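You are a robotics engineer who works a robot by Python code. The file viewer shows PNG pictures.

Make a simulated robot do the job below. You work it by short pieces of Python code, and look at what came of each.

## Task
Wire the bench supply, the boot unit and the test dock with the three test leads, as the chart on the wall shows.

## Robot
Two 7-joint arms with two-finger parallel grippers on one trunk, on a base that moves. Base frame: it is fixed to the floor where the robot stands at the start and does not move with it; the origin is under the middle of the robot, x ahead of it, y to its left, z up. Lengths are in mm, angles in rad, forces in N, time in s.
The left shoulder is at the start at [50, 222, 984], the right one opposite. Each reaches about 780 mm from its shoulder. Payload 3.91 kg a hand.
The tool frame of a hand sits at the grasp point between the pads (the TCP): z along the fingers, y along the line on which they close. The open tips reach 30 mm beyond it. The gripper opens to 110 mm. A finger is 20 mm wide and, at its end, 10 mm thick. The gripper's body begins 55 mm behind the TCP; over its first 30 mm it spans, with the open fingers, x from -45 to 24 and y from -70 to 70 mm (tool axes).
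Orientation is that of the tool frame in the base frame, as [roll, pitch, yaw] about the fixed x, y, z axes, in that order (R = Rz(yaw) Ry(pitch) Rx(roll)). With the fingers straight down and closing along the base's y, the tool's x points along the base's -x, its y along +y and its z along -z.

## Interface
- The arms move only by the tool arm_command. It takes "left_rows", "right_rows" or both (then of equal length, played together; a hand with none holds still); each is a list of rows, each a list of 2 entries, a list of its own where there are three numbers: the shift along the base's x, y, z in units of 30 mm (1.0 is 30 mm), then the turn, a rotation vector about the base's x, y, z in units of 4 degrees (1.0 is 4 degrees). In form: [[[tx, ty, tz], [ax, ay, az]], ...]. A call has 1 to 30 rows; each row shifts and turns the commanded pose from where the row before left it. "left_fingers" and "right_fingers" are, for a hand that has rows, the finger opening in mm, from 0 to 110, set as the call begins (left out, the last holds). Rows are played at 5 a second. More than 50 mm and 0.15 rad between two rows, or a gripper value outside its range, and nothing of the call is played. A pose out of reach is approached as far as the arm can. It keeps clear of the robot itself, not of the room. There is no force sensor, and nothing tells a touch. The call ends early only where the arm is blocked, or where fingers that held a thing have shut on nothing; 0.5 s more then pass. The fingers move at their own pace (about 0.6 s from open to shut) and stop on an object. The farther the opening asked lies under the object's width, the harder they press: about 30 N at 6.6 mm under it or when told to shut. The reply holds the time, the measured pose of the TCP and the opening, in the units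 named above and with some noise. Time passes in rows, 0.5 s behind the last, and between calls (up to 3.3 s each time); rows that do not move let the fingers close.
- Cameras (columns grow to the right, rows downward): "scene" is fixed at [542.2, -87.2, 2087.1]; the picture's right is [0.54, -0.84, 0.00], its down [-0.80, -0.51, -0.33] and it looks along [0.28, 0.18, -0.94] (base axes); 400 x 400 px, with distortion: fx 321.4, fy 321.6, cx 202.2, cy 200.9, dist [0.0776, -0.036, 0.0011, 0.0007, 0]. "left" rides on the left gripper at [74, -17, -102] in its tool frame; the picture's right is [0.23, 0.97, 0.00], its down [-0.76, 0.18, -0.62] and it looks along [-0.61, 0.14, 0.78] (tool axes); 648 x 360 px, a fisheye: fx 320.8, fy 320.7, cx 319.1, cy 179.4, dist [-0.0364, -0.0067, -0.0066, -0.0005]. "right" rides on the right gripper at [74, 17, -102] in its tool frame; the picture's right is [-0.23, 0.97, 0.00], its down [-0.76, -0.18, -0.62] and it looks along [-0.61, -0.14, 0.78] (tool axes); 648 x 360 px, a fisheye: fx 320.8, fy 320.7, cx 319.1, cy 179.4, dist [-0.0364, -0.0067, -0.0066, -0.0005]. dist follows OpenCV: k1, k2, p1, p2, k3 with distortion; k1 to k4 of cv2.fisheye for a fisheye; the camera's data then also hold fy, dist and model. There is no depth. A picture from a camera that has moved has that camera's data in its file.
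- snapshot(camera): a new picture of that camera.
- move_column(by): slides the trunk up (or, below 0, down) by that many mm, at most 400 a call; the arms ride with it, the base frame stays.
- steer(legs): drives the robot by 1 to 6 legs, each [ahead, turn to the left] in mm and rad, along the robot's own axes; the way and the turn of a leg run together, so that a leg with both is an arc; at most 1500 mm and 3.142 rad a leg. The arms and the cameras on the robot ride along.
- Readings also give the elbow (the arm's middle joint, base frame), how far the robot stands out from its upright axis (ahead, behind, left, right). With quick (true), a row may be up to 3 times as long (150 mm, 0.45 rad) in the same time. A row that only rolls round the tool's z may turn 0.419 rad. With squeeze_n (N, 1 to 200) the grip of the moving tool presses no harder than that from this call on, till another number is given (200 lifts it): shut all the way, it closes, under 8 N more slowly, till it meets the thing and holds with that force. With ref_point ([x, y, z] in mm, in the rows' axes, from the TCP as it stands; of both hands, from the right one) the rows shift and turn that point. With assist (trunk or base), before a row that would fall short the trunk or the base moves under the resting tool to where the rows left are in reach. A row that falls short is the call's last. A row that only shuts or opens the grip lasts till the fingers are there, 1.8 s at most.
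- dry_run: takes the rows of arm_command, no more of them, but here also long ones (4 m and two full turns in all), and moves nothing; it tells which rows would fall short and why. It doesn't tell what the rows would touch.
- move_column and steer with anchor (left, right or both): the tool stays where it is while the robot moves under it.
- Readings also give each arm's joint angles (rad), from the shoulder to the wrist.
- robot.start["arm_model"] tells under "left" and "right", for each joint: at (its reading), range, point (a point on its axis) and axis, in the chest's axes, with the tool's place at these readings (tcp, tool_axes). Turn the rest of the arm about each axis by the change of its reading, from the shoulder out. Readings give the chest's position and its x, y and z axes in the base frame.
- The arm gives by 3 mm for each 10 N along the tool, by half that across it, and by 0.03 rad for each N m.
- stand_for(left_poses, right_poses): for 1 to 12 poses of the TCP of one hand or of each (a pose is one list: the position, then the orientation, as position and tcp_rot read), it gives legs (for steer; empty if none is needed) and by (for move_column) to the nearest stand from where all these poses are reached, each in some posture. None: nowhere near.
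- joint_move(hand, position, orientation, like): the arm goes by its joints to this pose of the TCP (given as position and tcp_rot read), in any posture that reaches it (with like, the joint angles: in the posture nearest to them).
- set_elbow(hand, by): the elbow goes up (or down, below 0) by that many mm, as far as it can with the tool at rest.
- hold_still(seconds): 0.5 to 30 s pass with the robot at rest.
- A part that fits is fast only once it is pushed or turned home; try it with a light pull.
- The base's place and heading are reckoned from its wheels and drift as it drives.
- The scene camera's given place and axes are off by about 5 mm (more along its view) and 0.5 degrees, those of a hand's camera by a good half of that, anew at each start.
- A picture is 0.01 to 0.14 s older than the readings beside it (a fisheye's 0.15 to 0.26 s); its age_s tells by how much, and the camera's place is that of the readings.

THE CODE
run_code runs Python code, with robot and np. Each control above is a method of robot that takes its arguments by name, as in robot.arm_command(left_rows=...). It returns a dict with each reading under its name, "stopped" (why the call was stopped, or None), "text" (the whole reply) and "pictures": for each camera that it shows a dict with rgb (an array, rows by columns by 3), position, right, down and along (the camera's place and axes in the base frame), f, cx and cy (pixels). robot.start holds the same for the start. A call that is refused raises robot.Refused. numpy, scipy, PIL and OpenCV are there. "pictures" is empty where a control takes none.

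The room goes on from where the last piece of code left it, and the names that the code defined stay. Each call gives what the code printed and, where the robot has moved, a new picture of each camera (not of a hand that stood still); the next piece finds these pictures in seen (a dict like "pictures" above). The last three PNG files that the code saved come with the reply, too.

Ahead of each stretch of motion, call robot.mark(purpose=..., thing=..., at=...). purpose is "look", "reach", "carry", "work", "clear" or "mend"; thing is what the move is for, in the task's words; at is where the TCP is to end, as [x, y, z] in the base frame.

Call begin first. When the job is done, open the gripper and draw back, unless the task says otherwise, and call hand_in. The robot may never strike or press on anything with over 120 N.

Request:
begin()

```text
The code runs in /workdir/runs/start0.
time: 0.0
left_position: [374.4, 151.3, 1113.3]
left_tcp_rot: [3.142, 0.001, -3.141]
left_gripper_width: 109.8
left_joint angles: [2.367, 0.569, -1.595, 1.471, -0.901, 2.011, -2.091]
left_elbow: [234.6, 365.8, 1172.6]
right_position: [354.2, -193.3, 1108.1]
right_tcp_rot: [3.141, 0.0, -3.141]
right_gripper_width: 109.8
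right_joint angles: [2.426, 0.714, -1.651, 1.595, -0.873, 2.011, -2.124]
right_elbow: [208.4, -403.3, 1162.8]
trunk travel left (down, up): [-226.0, 256.0]
robot x, y, heading: [-2.9, 1.1, 0.0]
stands out: [420.0, 293.0, 429.0, 466.0]
chest position: [0.2, -0.3, 984.0]
chest axes: [[1.0, 0.0, 0.0], [0.0, 1.0, 0.0], [0.0, 0.0, 1.0]]
at 0 s; pictures: scene, right, left
```

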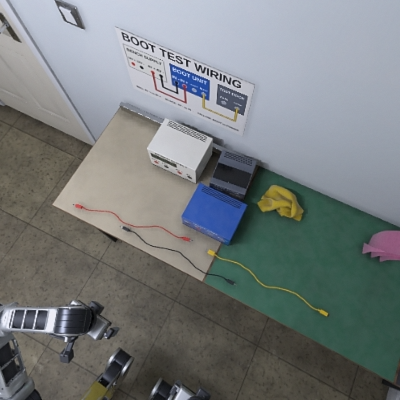

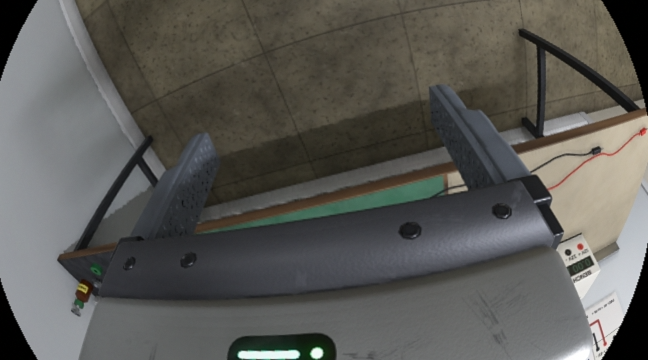

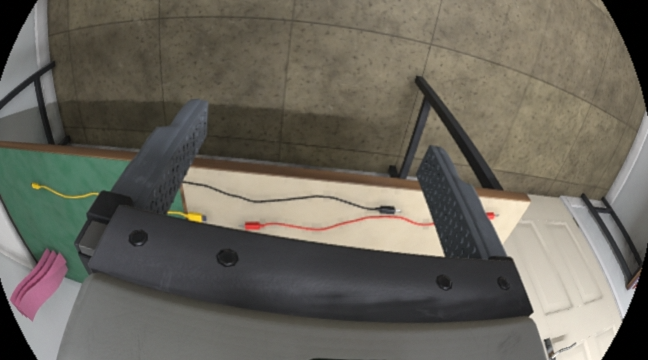

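```python
import cv2, json
from PIL import Image
print(robot.start.keys())
print(robot.start['text'])
print(robot.start['arm_model'])
for k,p in robot.start['pictures'].items():
    print(k,{a:(b if a!='rgb' else b.shape) for a,b in p.items()})
s=robot.start['pictures']['scene']['rgb']
def save(name,img,box=None,z=1):
    if box: img=img[box[1]:box[3],box[0]:box[2]]
    img=np.clip(img,0,255).astype(np.uint8)
    if z!=1: img=cv2.resize(img,None,fx=z,fy=z,interpolation=cv2.INTER_CUBIC)
    Image.fromarray(img).save(name)
save('a.png',s,(100,10,280,150),6)
save('b.png',s,(130,110,290,260),6)
save('c.png',s,None,3)
```

```text
dict_keys(['stopped', 'text', 'time', 'left_position', 'left_tcp_rot', 'left_gripper_width', 'left_joint angles', 'left_elbow', 'right_position', 'right_tcp_rot', 'right_gripper_width', 'right_joint angles', 'right_elbow', 'trunk travel left (down, up)', 'robot x, y, heading', 'stands out', 'chest position', 'chest axes', 'pictures', 'arm_model'])
time: 0.0
left_position: [374.4, 151.3, 1113.3]
left_tcp_rot: [3.142, 0.001, -3.141]
left_gripper_width: 109.8
left_joint angles: [2.367, 0.569, -1.595, 1.471, -0.901, 2.011, -2.091]
left_elbow: [234.6, 365.8, 1172.6]
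right_position: [354.2, -193.3, 1108.1]
right_tcp_rot: [3.141, 0.0, -3.141]
right_gripper_width: 109.8
right_joint angles: [2.426, 0.714, -1.651, 1.595, -0.873, 2.011, -2.124]
right_elbow: [208.4, -403.3, 1162.8]
trunk travel left (down, up): [-226.0, 256.0]
robot x, y, heading: [-2.9, 1.1, 0.0]
stands out: [420.0, 293.0, 429.0, 466.0]
chest position: [0.2, -0.3, 984.0]
chest axes: [[1.0, 0.0, 0.0], [0.0, 1.0, 0.0], [0.0, 0.0, 1.0]]
{'left': {'at': [2.36684, 0.56898, -1.59453, 1.47201, -0.89989, 2.00992, -2.09038], 'range': [[-1.15192, 2.96706], [-0.40143, 2.56563], [-2.56563, 2.56563], [0.03491, 2.51327], [-2.86234, 2.86234], [-2.00713, 2.00713], [-3.00197, 3.00197]], 'point': [[50.0, 157.8, 0.0], [50.0, 222.2, 0.0], [102.6, 270.3, 53.7], [233.3, 365.7, 186.5], [285.7, 305.8, 237.0], [373.8, 152.1, 320.4], [373.8, 152.0, 265.4]], 'axis': [[0.0, -1.0, 0.0], [-0.7146, 0.0, 0.6995], [-0.5893, -0.5388, -0.602], [0.7054, 0.0201, -0.7085], [-0.45, 0.785, -0.4258], [0.8675, 0.4974, 0.0003], [-0.0006, 0.0005, 1.0]], 'slides': [False, False, False, False, False, False, False], 'tcp': [373.9, 152.0, 130.4], 'tool_axes': [[-1.0, -0.0011, -0.0006], [-0.0011, 1.0, -0.0005], [0.0006, -0.0005, -1.0]]}, 'right': {'at': [2.42618, 0.71349, -1.65038, 1.59575, -0.87284, 2.00992, -2.12424], 'range': [[-1.15192, 2.96706], [-0.40143, 2.56563], [-2.56563, 2.56563], [0.03491, 2.51327], [-2.86234, 2.86234], [-2.00713, 2.00713], [-3.00197, 3.00197]], 'point': [[50.0, -157.8, 0.0], [50.0, -222.2, 0.0], [94.3, -280.7, 51.0], [207.3, -401.9, 178.7], [261.3, -343.7, 229.5], [354.4, -192.9, 313.0], [354.4, -192.9, 258.0]], 'axis': [[0.0, -1.0, 0.0], [0.7549, 0.0, -0.6559], [0.4959, -0.6545, 0.5708], [-0.7183, 0.0602, 0.6931], [0.4754, 0.7698, 0.4259], [-0.8508, 0.5255, -0.0001], [0.0005, 0.0006, -1.0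]], 'slides': [False, False, False, False, False, False, False], 'tcp': [354.5, -192.8, 123.0], 'tool_axes': [[-1.0, -0.0001, -0.0005], [-0.0001, 1.0, 0.0006], [0.0005, 0.0006, -1.0]]}}
scene {'position': array([ 542.2,  -87.2, 2087.1]), 'right': array([ 0.5361, -0.8441,  0.    ]), 'down': array([-0.7973, -0.5064, -0.3284]), 'along': array([ 0.2772,  0.1761, -0.9445]), 'f': 321.4, 'cx': 202.2, 'cy': 200.9, 'fy': 321.6, 'dist': array([ 0.0776, -0.036 ,  0.0011,  0.0007,  0.    ]), 'model': 'radial', 'age_s': 0.122, 'rgb': (400, 400, 3)}
right {'position': array([ 279.5, -175.8, 1209.6]), 'right': array([2.264e-01, 9.741e-01, 5.000e-04]), 'down': array([ 0.7611, -0.1772,  0.624 ]), 'along': array([ 0.6078, -0.1408, -0.7815]), 'f': 320.8, 'cx': 319.1, 'cy': 179.4, 'fy': 320.7, 'dist': array([-0.0364, -0.0067, -0.0066, -0.0005]), 'model': 'fisheye', 'age_s': 0.208, 'rgb': (360, 648, 3)}
left {'position': array([ 301.7,  134.3, 1217.1]), 'right': array([-0.2295,  0.9733, -0.0017]), 'down': array([0.7605, 0.1804, 0.6238]), 'along': array([ 0.6075,  0.1419, -0.7816]), 'f': 320.8, 'cx': 319.1, 'cy': 179.4, 'fy': 320.7, 'dist': array([-0.0364, -0.0067, -0.0066, -0.0005]), 'model': 'fisheye', 'age_s': 0.24, 'rgb': (360, 648, 3)}
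at 0 s; pictures: a.png, b.png, c.png
```

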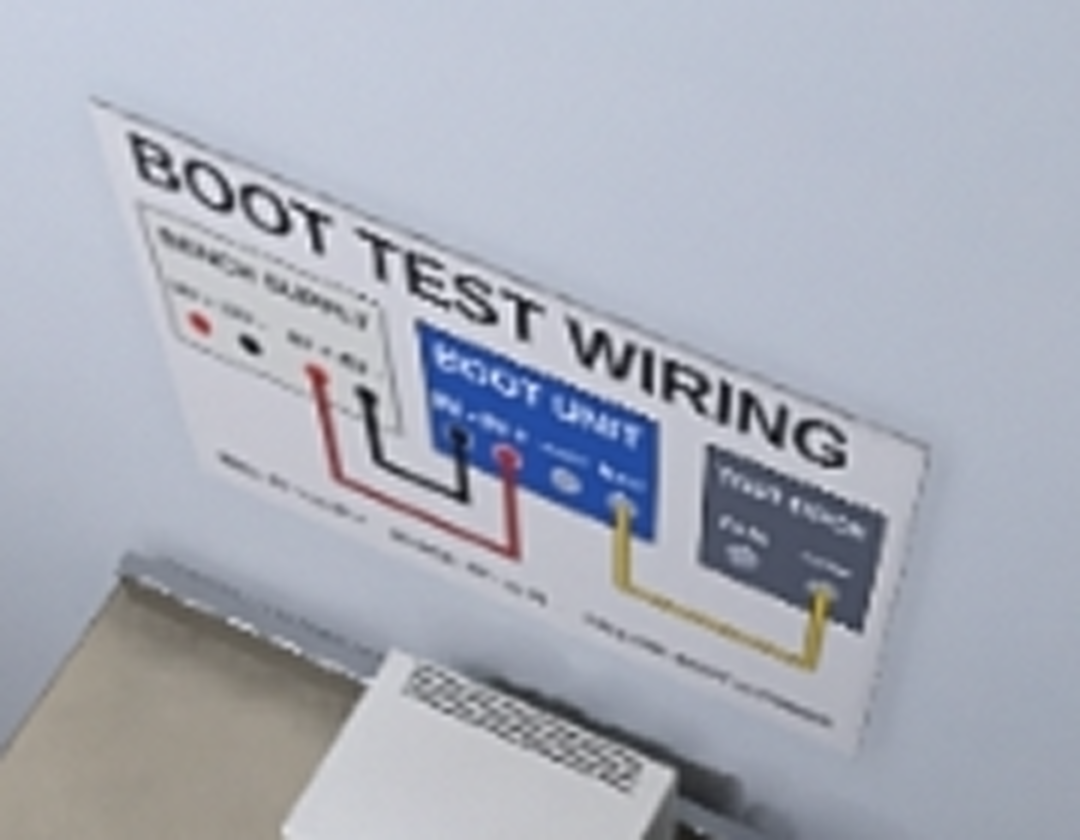

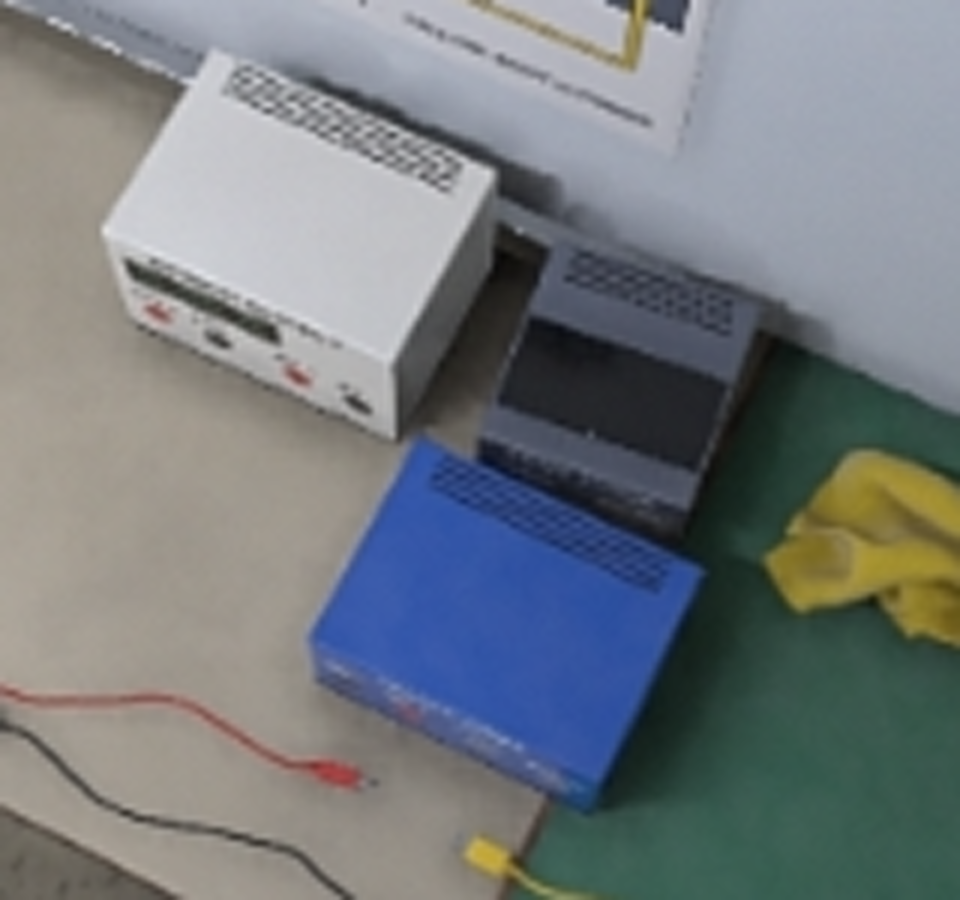

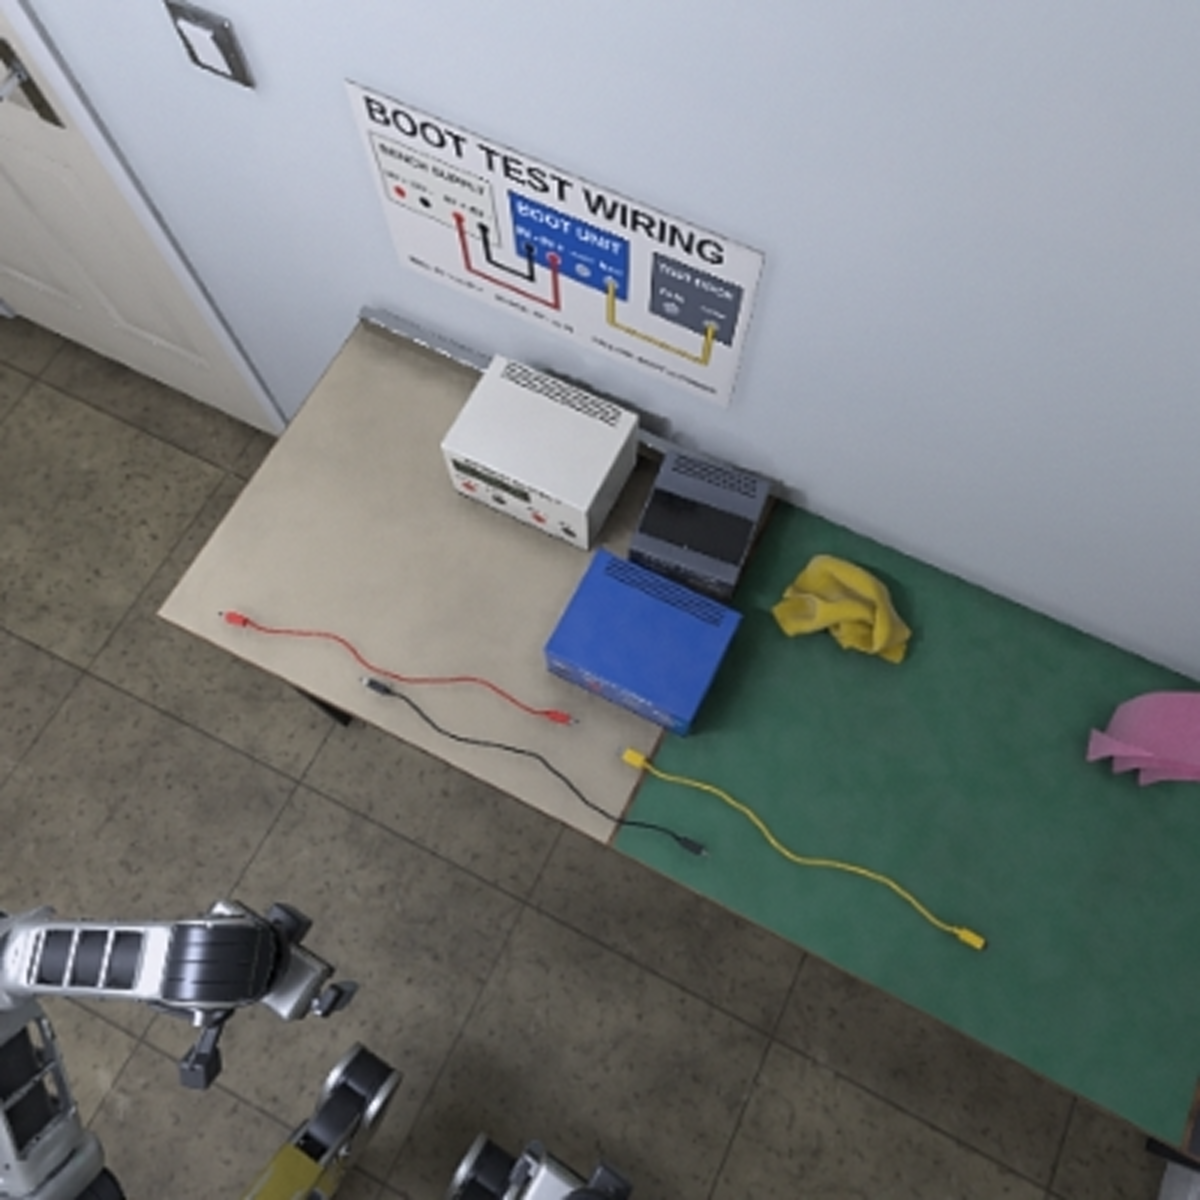

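```python
from scipy.spatial.transform import Rotation as Rot
def snap(cam,n=1):
    ps=[robot.snapshot(camera=cam)['pictures'][cam] for i in range(n)]
    p=dict(ps[-1]); p['rgb']=np.mean([q['rgb'].astype(float) for q in ps],0)
    for k in ['position','right','down','along']:
        p[k]=np.mean([q[k] for q in ps],0)
    p['all']=[q['rgb'] for q in ps]
    return p
def KD(p):
    return np.array([[p['f'],0,p['cx']],[0,p['fy'],p['cy']],[0,0,1.]]),np.array(p['dist'],float)
def camR(p):
    R=np.array([p['right'],p['down'],p['along']]).T
    u,_,vt=np.linalg.svd(R); return u@vt
def ray(p,uv):
    K,D=KD(p); pts=np.array(uv,float).reshape(-1,1,2)
    n=(cv2.fisheye.undistortPoints(pts,K,D) if p['model']=='fisheye' else cv2.undistortPoints(pts,K,D)).reshape(-1,2)
    d=np.c_[n,np.ones(len(n))]@camR(p).T
    d/=np.linalg.norm(d,axis=1)[:,None]
    return d[0] if np.ndim(uv)==1 else d
def proj(p,X):
    K,D=KD(p); Xc=(np.array(X,float).reshape(-1,3)-p['position'])@camR(p)
    if p['model']=='fisheye':
        r=np.hypot(Xc[:,0],Xc[:,1]); th=np.arctan2(r,Xc[:,2])
        td=th*(1+D[0]*th**2+D[1]*th**4+D[2]*th**6+D[3]*th**8)
        uv=np.c_[K[0,0]*td*Xc[:,0]/np.maximum(r,1e-9)+K[0,2],K[1,1]*td*Xc[:,1]/np.maximum(r,1e-9)+K[1,2]]
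        uv[th>1.3]=-1000
    else:
        uv=cv2.projectPoints(Xc,np.zeros(3),np.zeros(3),K,D)[0].reshape(-1,2)
    return uv[0] if np.ndim(X)==1 else uv
def onz(p,uv,z):
    d=ray(p,uv); return p['position']+d*((z-p['position'][2])/d[...,2])[...,None]
def onplane(p,uv,P0,n):
    d=ray(p,uv); n=np.array(n,float); return p['position']+d*(((np.array(P0)-p['position'])@n)/(d@n))[...,None]
def tri(obs):
    A=np.zeros((3,3));b=np.zeros(3)
    for p,uv in obs:
        d=ray(p,uv);M=np.eye(3)-np.outer(d,d);A+=M;b+=M@p['position']
    X=np.linalg.solve(A,b)
    return X,[np.round(proj(p,X)-uv,1) for p,uv in obs]
np.set_printoptions(precision=3,suppress=True,linewidth=150)
S0=snap('scene',12);L0=snap('left',8);R0=snap('right',8)
print(robot.snapshot(camera='scene')['text'])
save('a.png',S0['rgb'],(100,10,280,150),6)
save('b.png',L0['rgb'],None,2.5)
save('c.png',R0['rgb'],None,2.5)
```

```text
taken
at 0 s; pictures: a.png, b.png, c.png
```

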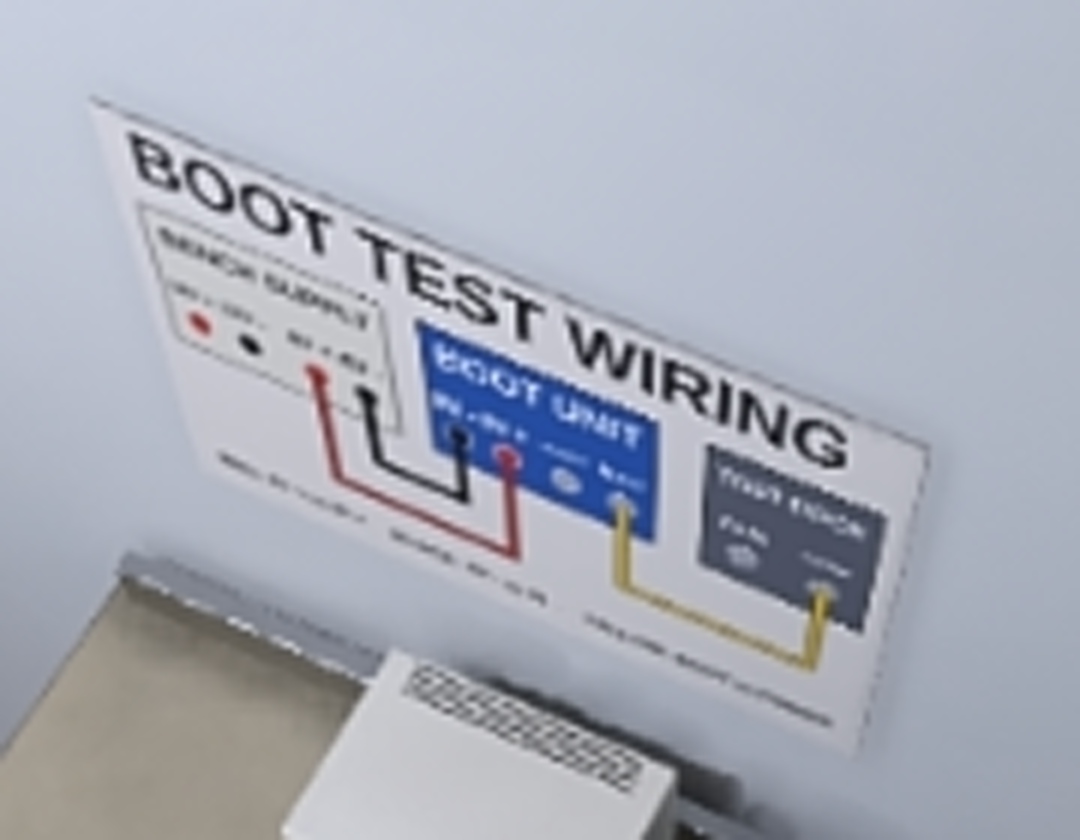

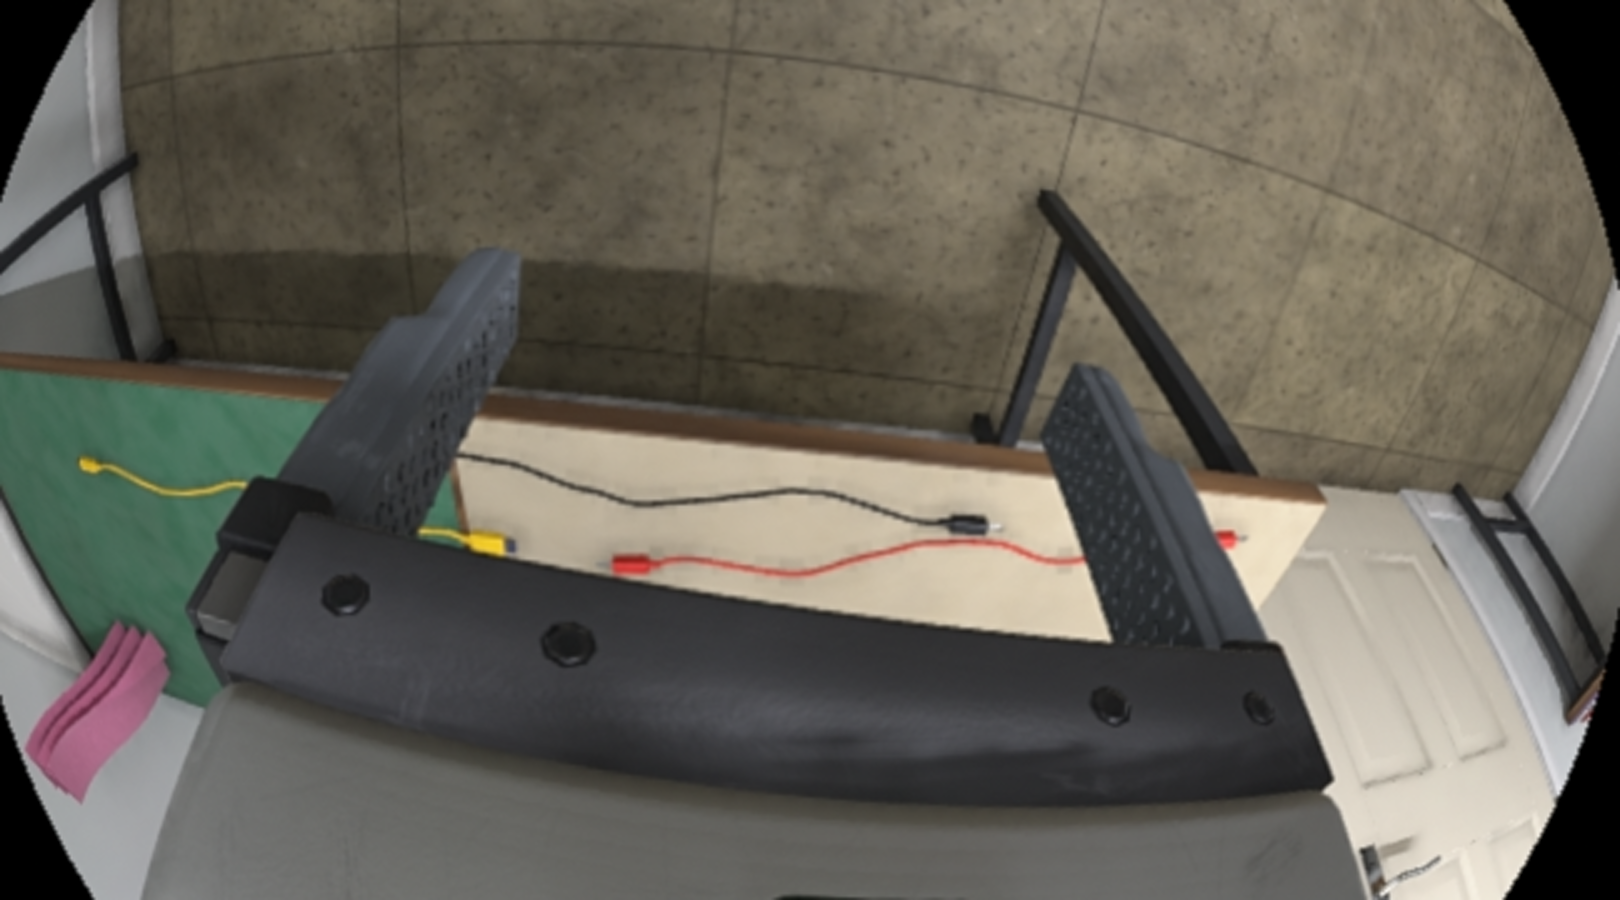

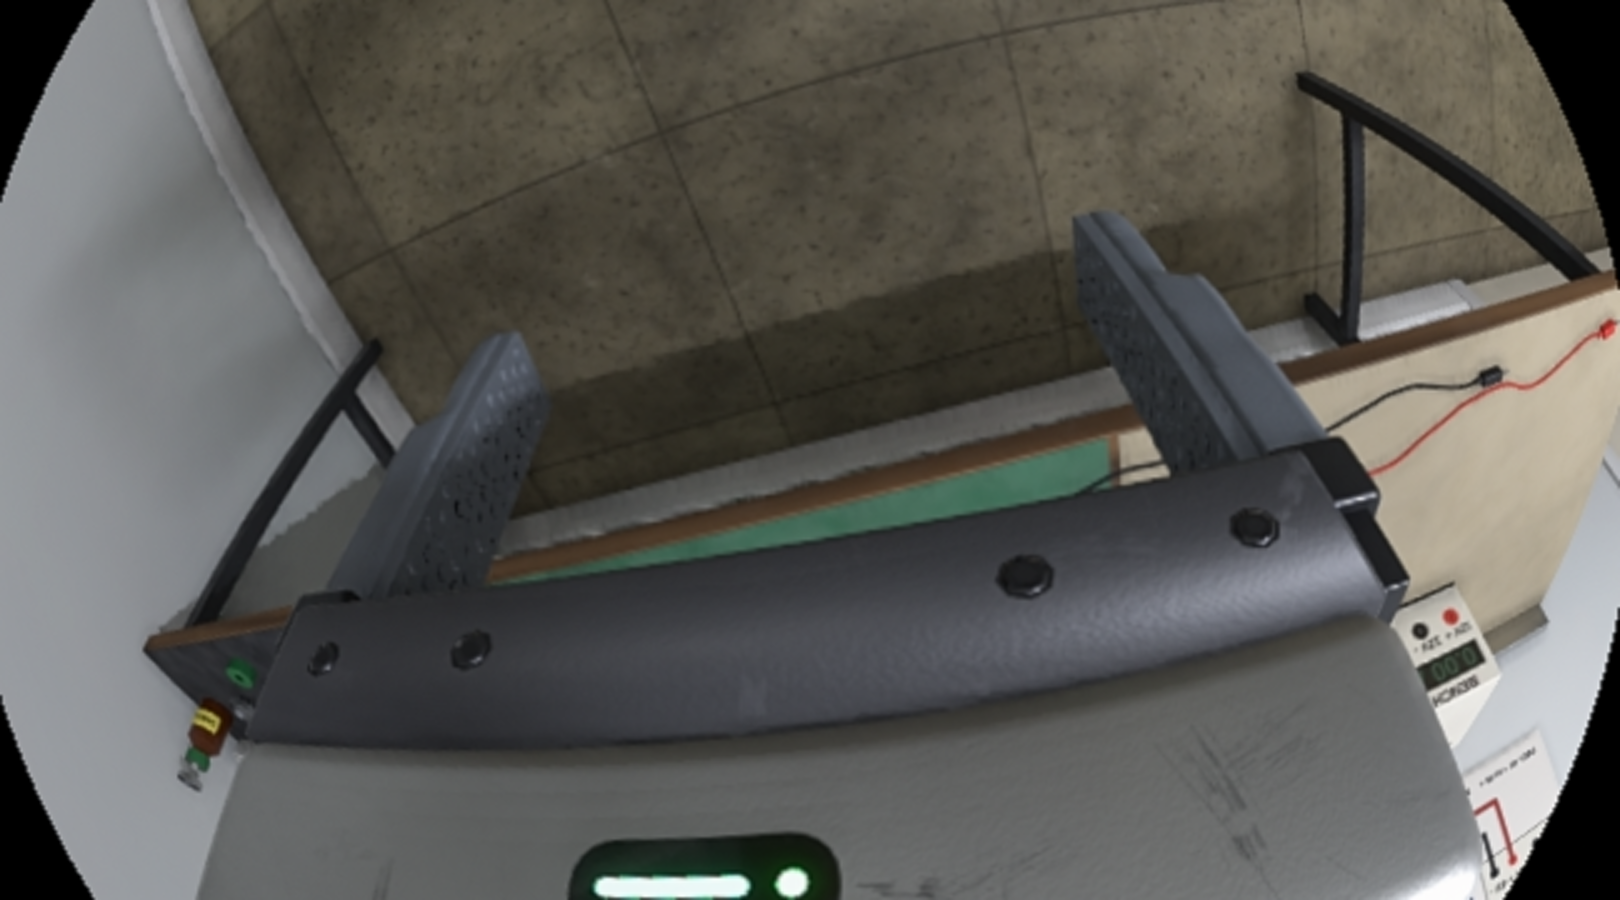

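```python
def u(x,y,z,box=(0,0)): return np.array([(x+.5)/z-.5+box[0],(y+.5)/z-.5+box[1]])
print('black L',tri([(S0,u(378,686,3)),(L0,u(968,524,2.5)),(R0,u(1490,376,2.5))]))
print('red L',tri([(S0,u(236,619,3)),(R0,u(1606,329,2.5))]))
print('red R',tri([(S0,u(560,717,3)),(L0,u(631,564,2.5))]))
print('yel L',tri([(S0,u(634,758,3)),(L0,u(487,543,2.5))]))
print('yel R',tri([(S0,u(972,938,3)),(L0,u(90,465,2.5))]))
print('corner',tri([(S0,u(159,612,3)),(L0,u(1326,504,2.5))]))
print('mat corner',tri([(S0,u(609,843,3)),(R0,u(1116,432,2.5))]))
print('12V+',tri([(S0,u(158,312,6,(130,110))),(R0,u(1451,616,2.5))]))
print('12V-',tri([(S0,u(219,338,6,(130,110))),(R0,u(1420,631,2.5))]))
print('supply top',tri([(S0,u(103,232,6,(130,110))),(R0,u(1500,675,2.5))]))
save('a.png',S0['rgb'],(130,110,290,260),7)
save('b.png',255*(S0['rgb']/255)**0.6,(195,140,270,220),14)
```

```text
black L (array([653.337, 346.107, 806.763]), [array([1.5, 0.2]), array([ 2.4, -2.3]), array([1.1, 1.5])])
red L (array([627.247, 574.054, 801.452]), [array([ 1.1, -0.4]), array([ 0.8, -1.1])])
red R (array([744.112, 113.999, 820.877]), [array([0.5, 0.5]), array([1.3, 0.7])])
yel L (array([750.114,   2.374, 822.732]), [array([0.3, 0.5]), array([1. , 0.6])])
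yel R (array([ 788.687, -458.107,  818.855]), [array([-0. , -0.1]), array([-0.1, -0.1])])
corner (array([578.388, 669.503, 799.561]), [array([ 1.1, -0.1]), array([ 1.7, -0.3])])
mat corner (array([646.619, -26.395, 782.522]), [array([0.7, 0.2]), array([ 1.4, -0.7])])
12V+ (array([956.057, 404.633, 837.695]), [array([ 1.2, -0. ]), array([ 1.4, -1. ])])
12V- (array([962.6  , 356.545, 837.173]), [array([1.2, 0. ]), array([ 1.5, -0.9])])
supply top (array([952.496, 429.591, 936.622]), [array([ 1.5, -0.1]), array([ 1.6, -1.1])])
at 0 s; pictures: a.png, b.png
```

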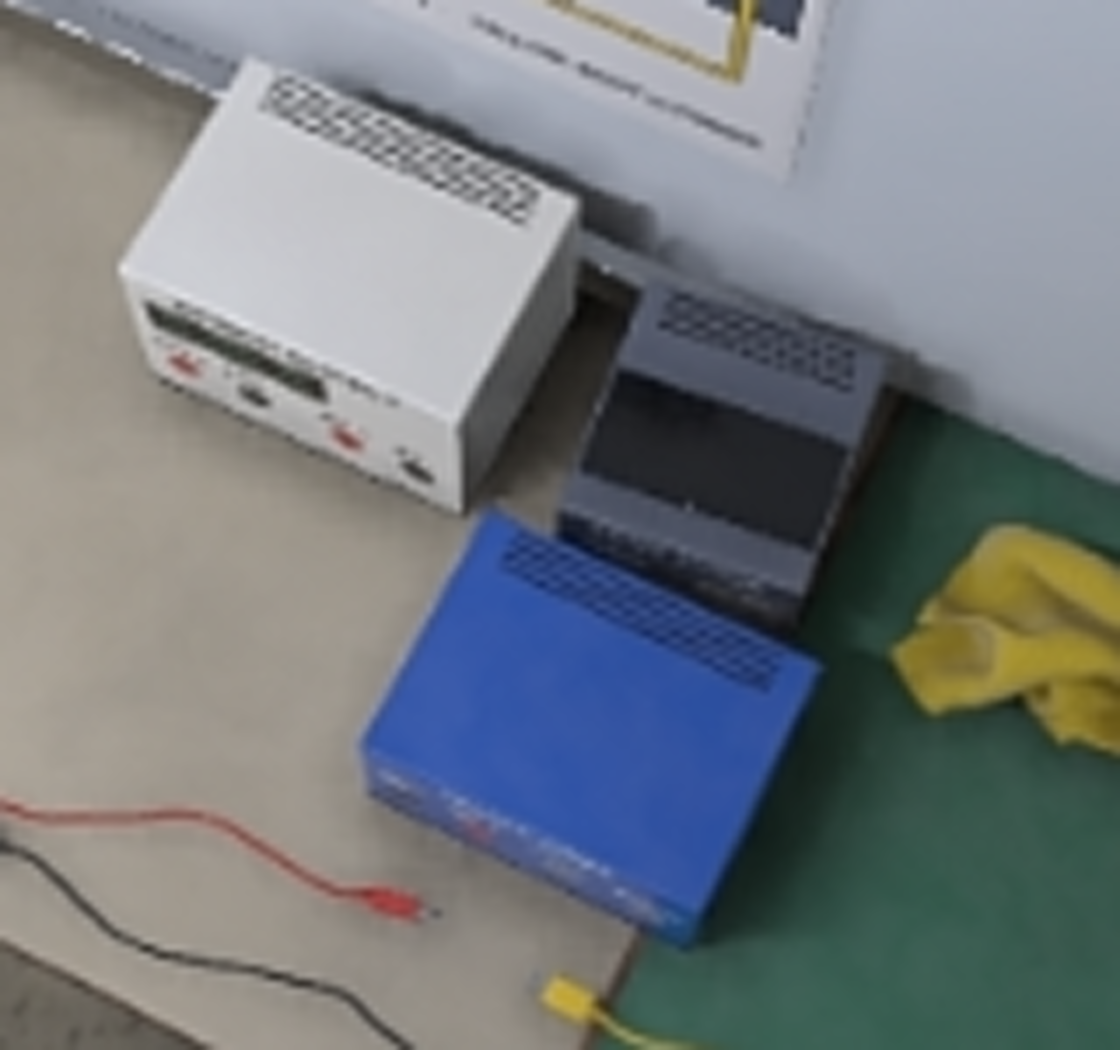

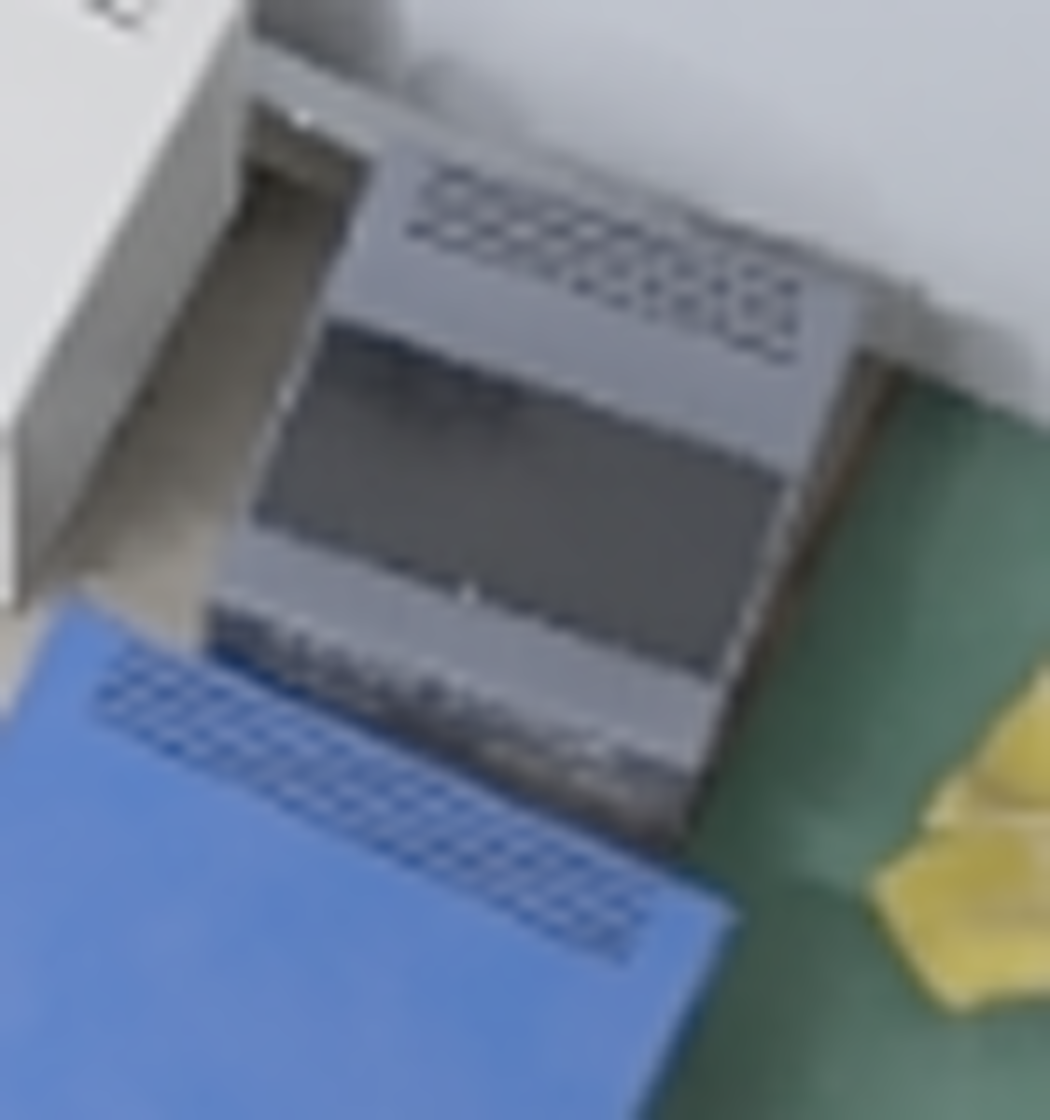

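```python
B=(130,110)
zt=800
def vert(p,uvb,uvt,z):
    b=onz(p,uvb,z)
    hs=np.arange(0,300,.5); e=[np.linalg.norm(proj(p,b+[0,0,h])-uvt) for h in hs]
    return b,hs[np.argmin(e)],min(e)
print('sup FR',vert(S0,u(463,514,7,B),u(459,424,7,B),zt))
print('sup FL',vert(S0,u(158,379,7,B),u(119,268,7,B),zt))
print('boot FL',vert(S0,u(370,795,7,B),u(361,747,7,B),zt))
print('boot FR',vert(S0,u(690,948,7,B),u(702,911,7,B),zt))
print('dock FR',vert(S0,u(797,635,7,B),u(806,597,7,B),zt))
for n,h,cs in [('sup',135,[(119,268),(459,424),(582,201),(247,57)]),('boot',85,[(361,747),(702,911),(824,666),(491,506)]),('dock',65,[(560,511),(806,597),(888,354),(645,281)])]:
    P=np.array([onz(S0,u(*c,7,B),zt+h) for c in cs]); print(n,P,np.linalg.norm(P-np.roll(P,-1,0),axis=1), np.degrees(np.arctan2(-(P[0]-P[1])[0],(P[0]-P[1])[1])))
for c in [(159,612),(609,843),(1160,1140),(360,322),(780,497),(1199,678)]:
    print(c,onz(S0,u(*c,3),zt))
def ortho(p,z,xr,yr,s=1.):
    xs=np.arange(xr[1],xr[0],-1/s); ys=np.arange(yr[1],yr[0],-1/s)
    X,Y=np.meshgrid(xs,ys,indexing='ij')
    uv=proj(p,np.c_[X.ravel(),Y.ravel(),np.full(X.size,z)]).reshape(X.shape+(2,)).astype(np.float32)
    return cv2.remap(p['rgb'].astype(np.float32),uv[...,0],uv[...,1],cv2.INTER_CUBIC)
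o=ortho(S0,805,(400,1300),(-600,750))
o=np.clip(o,0,255).astype(np.uint8).copy()
for x in range(400,1300,100):
    cv2.line(o,(0,1300-x),(15,1300-x),(255,255,0)); cv2.putText(o,str(x),(15,1300-x),0,.4,(255,255,0))
for y in range(-600,750,100):
    cv2.line(o,(750-y,0),(750-y,15),(255,0,0)); cv2.putText(o,str(y),(750-y,25),0,.4,(255,0,0))
save('a.png',o)
```

```text
sup FR (array([974.038, 220.318, 800.   ]), np.float64(132.5), np.float64(0.07276054331241327))
sup FL (array([948.078, 431.965, 800.   ]), np.float64(144.5), np.float64(0.1969687881748001))
boot FL (array([793.912, 169.61 , 800.   ]), np.float64(99.5), np.float64(0.21721107511054505))
boot FR (array([817.094, -36.651, 800.   ]), np.float64(97.5), np.float64(0.2703967711917602))
dock FR (array([1015.938,    6.81 ,  800.   ]), np.float64(63.5), np.float64(0.6641625619241216))
sup [[ 950.763  436.663  935.   ]
 [ 973.28   219.428  935.   ]
 [1130.272  235.804  935.   ]
 [1105.454  454.087  935.   ]] [218.399 157.844 219.69  155.67 ] 5.917710190799759
boot [[797.565 172.134 885.   ]
 [819.778 -35.126 885.   ]
 [976.771 -21.412 885.   ]
 [958.378 189.059 885.   ]] [208.447 157.591 211.274 161.701] 6.117232260031961
dock [[ 984.329  157.78   865.   ]
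 [1014.951    9.325  865.   ]
 [1175.7     45.622  865.   ]
 [1139.818  194.109  865.   ]] [151.58  164.796 152.761 159.677] 11.655365075660594
(159, 612) [575.61  672.765 800.   ]
(609, 843) [644.198 -24.479 800.   ]
(1160, 1140) [ 710.001 -732.957  800.   ]
(360, 322) [1105.049  726.961  800.   ]
(780, 497) [1194.961   28.321  800.   ]
(1199, 678) [1257.332 -574.576  800.   ]
at 0 s; pictures: a.png
```

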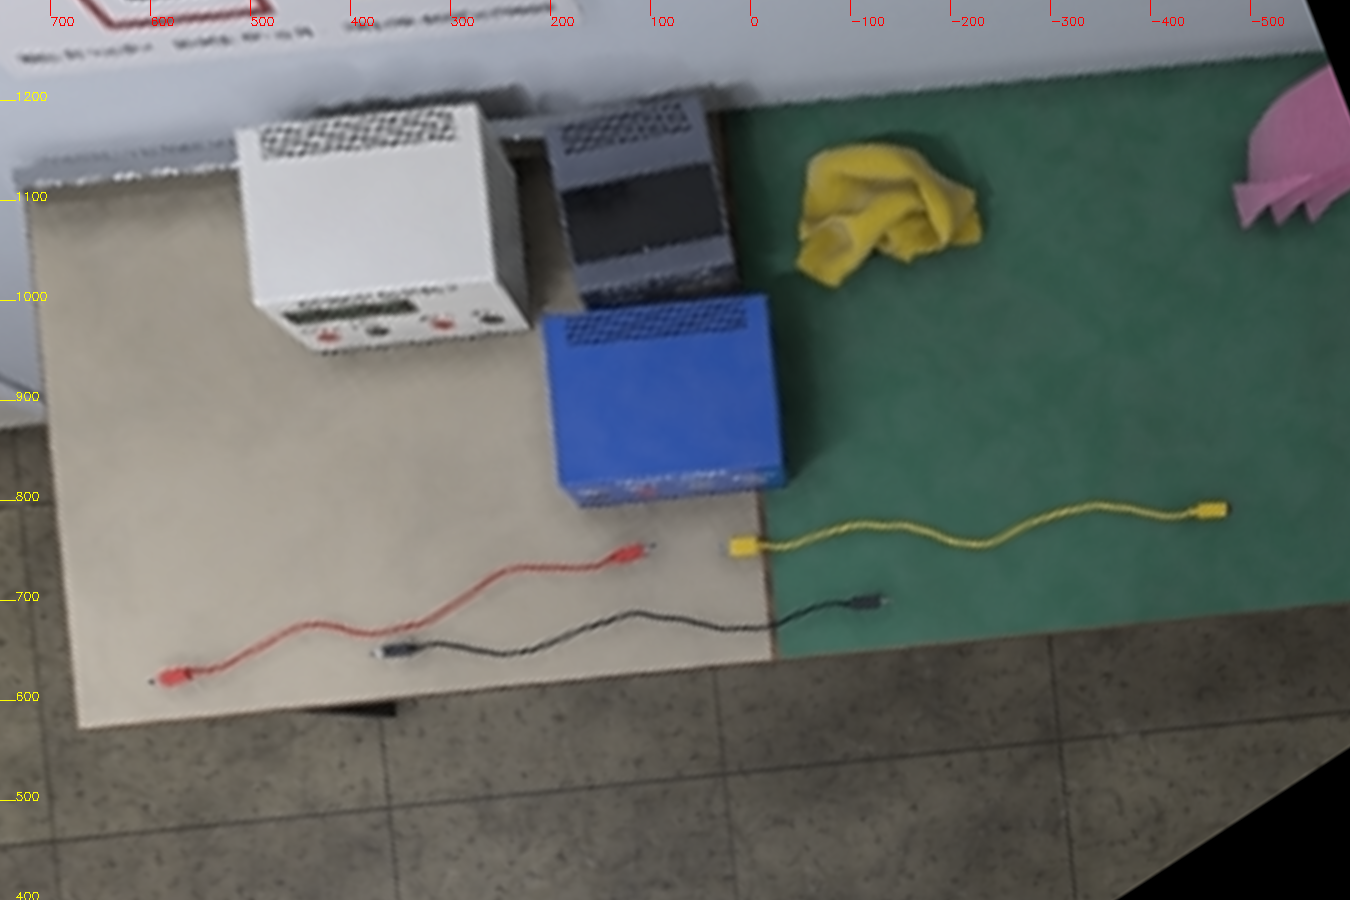

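```python
from scipy.optimize import least_squares
AM=robot.start['arm_model']
def fk(h,q,full=False):
    m=AM[h]; R=np.eye(3); t=np.zeros(3); pts=[]
    for i in range(7):
        p=np.array(m['point'][i]); a=np.array(m['axis'][i]); a=a/np.linalg.norm(a)
        pts.append(R@p+t)
        Ri=cv2.Rodrigues(a*(q[i]-m['at'][i]))[0]
        t=t+R@(p-Ri@p); R=R@Ri
    P=R@np.array(m['tcp'])+t; RR=R@np.array(m['tool_axes']).T
    return (P,RR,np.array(pts)) if full else (P,RR)
def ori(head,tilt,roll=0):
    R0=np.diag([-1.,1,-1])
    return (Rot.from_euler('z',head,degrees=True)*Rot.from_euler('x',roll,degrees=True)*Rot.from_euler('y',-tilt,degrees=True)).as_matrix()@R0
def ik(h,P,R,stand,q0=None,w=3):
    x,y,th,zc=stand; Rb=Rot.from_euler('z',th).as_matrix()
    Pc=Rb.T@(np.array(P)-[x,y,zc]); Rc=Rb.T@R
    rg=np.array(AM[h]['range']); mid=rg.mean(1); hw=(rg[:,1]-rg[:,0])/2
    q0=np.clip(AM[h]['at'] if q0 is None else q0,rg[:,0]+.02,rg[:,1]-.02)
    def f(q):
        p,r=fk(h,q); return np.r_[p-Pc,200*Rot.from_matrix(r@Rc.T).as_rotvec(),w*((q-mid)/hw)**3]
    s=least_squares(f,q0,bounds=(rg[:,0],rg[:,1]),max_nfev=60)
    e=np.linalg.norm(s.fun[:6]); el=Rb@fk(h,s.x,True)[2][3]+[x,y,zc]
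    return s.x,e,np.min(hw-abs(s.x-mid)),el
print(ori(0,30))
for z in (100,200): print('wheels',onz(S0,u(380,1055,3),z),onz(S0,u(490,1138,3),z))
print('foot',onz(L0,u(1045,195,2.5),20),onz(R0,u(1303,78,2.5),20),onz(L0,u(135,160,2.5),20),onz(R0,u(375,345,2.5),20))
for h in AM:
    p=np.array(AM[h]['point']); print(np.linalg.norm(p[3]-p[1]),np.linalg.norm(p[5]-p[3]))
jobs=[('left','redL',(624,577,806),100,30,0),('left','5V+',(945,298,835),6,30,0),('left','blkL',(650,353,806),95,30,0),('left','5V-',(950,250,835),6,30,0),
('left','redR',(747,120,806),-76,30,12),('left','IN+',(780,98,835),6,30,0),('left','blkR',(697,-115,806),-85,30,0),('left','IN-',(775,143,835),6,30,0),
('right','redR',(747,120,806),-76,30,12),('right','IN+',(780,98,835),6,30,0),('right','blkR',(697,-115,806),-85,30,0),('right','IN-',(775,143,835),6,30,0),
('right','yelL',(753,7,806),92,30,-12),('right','BOOT',(790,-8,835),6,30,0),('right','yelR',(790,-462,806),-88,0,0),('right','dock',(990,42,830),12,0,0),('left','yelL',(753,7,806),92,30,-12),('left','pull',(985,120,880),6,0,0)]
for stand in [(400,40,.1,1100),(400,40,.1,1200)]:
    print(stand)
    for h,n,P,hd,t,r in jobs:
        R=ori(hd,t,r); q,e,m,el=ik(h,np.array(P)-23*R[:,2],R,stand)
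        print(h,n,q.round(2),'err %.1f marg %.2f'%(e,m),el.round())
```

```text
[[-0.866  0.     0.5  ]
 [ 0.     1.     0.   ]
 [-0.5    0.    -0.866]]
wheels [155.743 165.816 100.   ] [154.68  -82.448 100.   ]
wheels [175.191 153.084 200.   ] [174.181 -82.688 200.   ]
foot [627.361 618.952  20.   ] [615.397 622.792  20.   ] [  811.922 -1130.1      20.   ] [  771.68  -1122.713    20.   ]
298.28407600809 288.6077268542892
298.27683450110567 288.7142185622315
(400, 40, 0.1, 1100)
left redL [-0.24  1.87 -0.38  2.14 -2.08  1.25 -0.71] err 0.0 marg 0.38 [ 436.  555. 1175.]
left 5V+ [ 1.48  0.77 -1.71  1.68 -2.13  1.09 -2.05] err 0.0 marg 0.74 [ 633.  481. 1077.]
left blkL [ 1.64  0.89 -2.14  2.37 -1.95  1.71 -0.05] err 0.1 marg 0.14 [ 604.  507. 1104.]
left 5V- [ 1.51  0.64 -1.75  1.66 -2.14  1.12 -1.94] err 0.0 marg 0.73 [ 660.  452. 1082.]
left redR [ 1.66  0.72 -2.13  2.26 -2.27  0.69 -2.77] err 0.0 marg 0.23 [ 643.  472. 1110.]
left IN+ [ 1.7   0.25 -1.98  2.14 -2.18  1.39 -1.11] err 0.0 marg 0.37 [ 712.  351. 1129.]
left blkR [ 1.53 -0.05 -1.9   1.81 -1.91  0.77 -2.73] err 0.1 marg 0.27 [ 725.  263. 1080.]
left IN- [ 1.66  0.44 -1.97  2.25 -2.25  1.41 -1.18] err 0.1 marg 0.26 [ 692.  402. 1117.]
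right redR [ 1.58 -0.29 -1.96  1.49 -1.68  1.72  0.12] err 0.1 marg 0.12 [ 741.  -47. 1096.]
right IN+ [ 1.7   0.12 -1.96  2.04 -2.13  1.39 -1.09] err 0.0 marg 0.48 [ 768. -163. 1130.]
right blkR [ 1.73  0.4  -2.17  2.23 -1.65  1.57  0.24] err 0.0 marg 0.28 [ 759. -249. 1135.]
right IN- [ 1.67 -0.02 -1.92  1.89 -2.09  1.41 -1.11] err 0.0 marg 0.38 [ 764. -120. 1123.]
right yelL [ 1.79  0.76 -2.29  2.28 -2.21  0.54 -2.9 ] err 0.1 marg 0.11 [ 714. -347. 1137.]
right BOOT [ 1.62  0.54 -1.95  2.3  -2.3   1.42 -1.25] err 0.1 marg 0.21 [ 749. -287. 1106.]
right yelR [-0.08  1.69 -0.32  1.61 -1.46  1.18 -1.51] err 0.0 marg 0.83 [ 523. -469. 1128.]
right dock [ 1.5   0.04 -1.67  0.69 -1.54  1.45 -2.6 ] err 0.1 marg 0.40 [ 767. -138. 1076.]
left yelL [ 1.54 -0.36 -1.93  1.35 -1.67  1.76  0.14] err 0.1 marg 0.04 [ 710.  171. 1084.]
left pull [ 1.58 -0.1  -1.65  0.52 -1.5   1.54 -2.52] err 0.2 marg 0.30 [ 725.  246. 1101.]
(400, 40, 0.1, 1200)
left redL [ 0.54  1.47 -1.25  1.94 -2.39  1.32 -0.74] err 0.0 marg 0.48 [ 428.  562. 1162.]
left 5V+ [ 1.27  0.7  -1.74  1.53 -2.31  0.93 -1.99] err 0.0 marg 0.55 [ 638.  464. 1126.]
left blkL [ 1.26  0.84 -2.07  2.15 -2.24  1.64 -0.06] err 0.0 marg 0.36 [ 603.  495. 1126.]
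left 5V- [ 1.3   0.57 -1.78  1.51 -2.32  0.97 -1.89] err 0.0 marg 0.54 [ 662.  435. 1127.]
left redR [ 1.32  0.67 -2.11  2.05 -2.56  0.63 -2.75] err 0.0 marg 0.25 [ 643.  461. 1131.]
left IN+ [ 1.38  0.24 -2.05  1.98 -2.48  1.38 -1.12] err 0.0 marg 0.38 [ 707.  349. 1135.]
left blkR [ 1.3  -0.09 -2.04  1.62 -2.1   0.66 -2.75] err 0.1 marg 0.25 [ 712.  251. 1113.]
left IN- [ 1.34  0.43 -2.02  2.08 -2.57  1.38 -1.2 ] err 0.1 marg 0.29 [ 684.  399. 1127.]
right redR [ 1.23 -0.28 -1.98  1.29 -2.02  1.72  0.05] err 0.1 marg 0.12 [ 722.  -50. 1098.]
right IN+ [ 1.38  0.11 -2.03  1.88 -2.43  1.38 -1.12] err 0.0 marg 0.43 [ 763. -162. 1135.]
right blkR [ 1.38  0.4  -2.17  2.03 -1.95  1.58  0.22] err 0.0 marg 0.40 [ 754. -249. 1136.]
right IN- [ 1.35 -0.03 -2.    1.74 -2.38  1.4  -1.14] err 0.0 marg 0.38 [ 756. -121. 1127.]
right yelL [ 1.42  0.72 -2.23  2.06 -2.53  0.5  -2.83] err 0.0 marg 0.17 [ 719. -337. 1153.]
right BOOT [ 1.29  0.53 -1.98  2.13 -2.62  1.37 -1.28] err 0.1 marg 0.24 [ 737. -285. 1119.]
right yelR [ 0.58  1.45 -1.09  1.45 -1.62  1.06 -1.52] err 0.0 marg 0.95 [ 538. -464. 1160.]
right dock [ 1.29 -0.11 -1.61  0.37 -1.67  1.31 -2.76] err 0.4 marg 0.24 [ 748.  -97. 1119.]
left yelL [ 1.17 -0.37 -1.94  1.14 -2.02  1.75  0.06] err 0.1 marg 0.04 [ 686.  167. 1089.]
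left pull [ 1.38 -0.2  -1.59  0.3  -1.64  1.39 -2.63] err 0.8 marg 0.20 [ 716.  215. 1145.]
at 0 s; pictures: none, as the robot has not moved
```

```python
img=cv2.resize(np.clip(255*(S0['rgb'][280:400,0:230]/255)**.7,0,255).astype(np.uint8),None,fx=6,fy=6,interpolation=cv2.INTER_CUBIC)
for z,c in [(800,(255,0,0)),(1000,(0,255,0))]:
    for x in (50,100,150,200,250):
        pts=(proj(S0,[[x,y,z] for y in range(-150,151,50)])-[0,280]+.5)*6
        cv2.polylines(img,[pts.astype(np.int32)],False,c,1); cv2.putText(img,str(x),tuple(int(v) for v in pts[-1]),0,.5,c)
save('a.png',img)
```

```text
at 0 s; pictures: a.png
```

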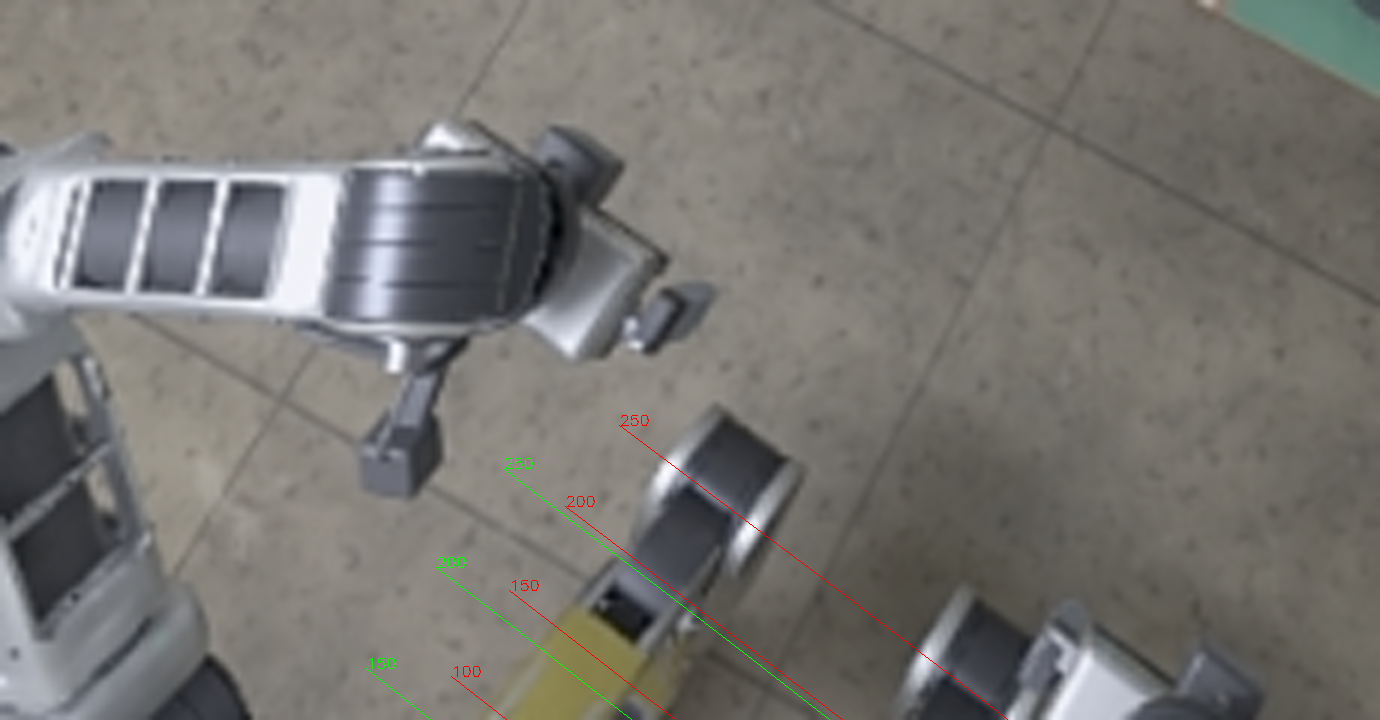

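```python
robot.mark(purpose='reach',thing='red test lead',at=[374,151,1263])
st=robot.move_column(by=150)
print(st['text'])
S1=snap('scene',4)
save('a.png',255*(S1['rgb'][250:400,0:230]/255)**.7,None,6)
```

```text
time: 2.4
left_position: [373.3, 152.0, 1263.3]
left_tcp_rot: [-3.14, 0.001, -3.141]
left_gripper_width: 109.8
left_joint angles: [2.365, 0.571, -1.593, 1.473, -0.901, 2.011, -2.089]
left_elbow: [232.1, 367.1, 1320.8]
right_position: [355.0, -193.0, 1255.7]
right_tcp_rot: [3.139, 0.0, -3.141]
right_gripper_width: 109.8
right_joint angles: [2.426, 0.716, -1.655, 1.599, -0.873, 2.007, -2.124]
right_elbow: [207.1, -400.3, 1312.6]
trunk travel left (down, up): [-376.0, 106.0]
robot x, y, heading: [-2.9, 1.1, 0.0]
stands out: [420.0, 293.0, 429.0, 467.0]
chest position: [-0.2, 0.6, 1134.4]
chest axes: [[1.0, 0.0, -0.0001], [0.0, 1.0, 0.0], [0.0001, 0.0, 1.0]]
at 2 s; pictures: scene, right, left, a.png
```

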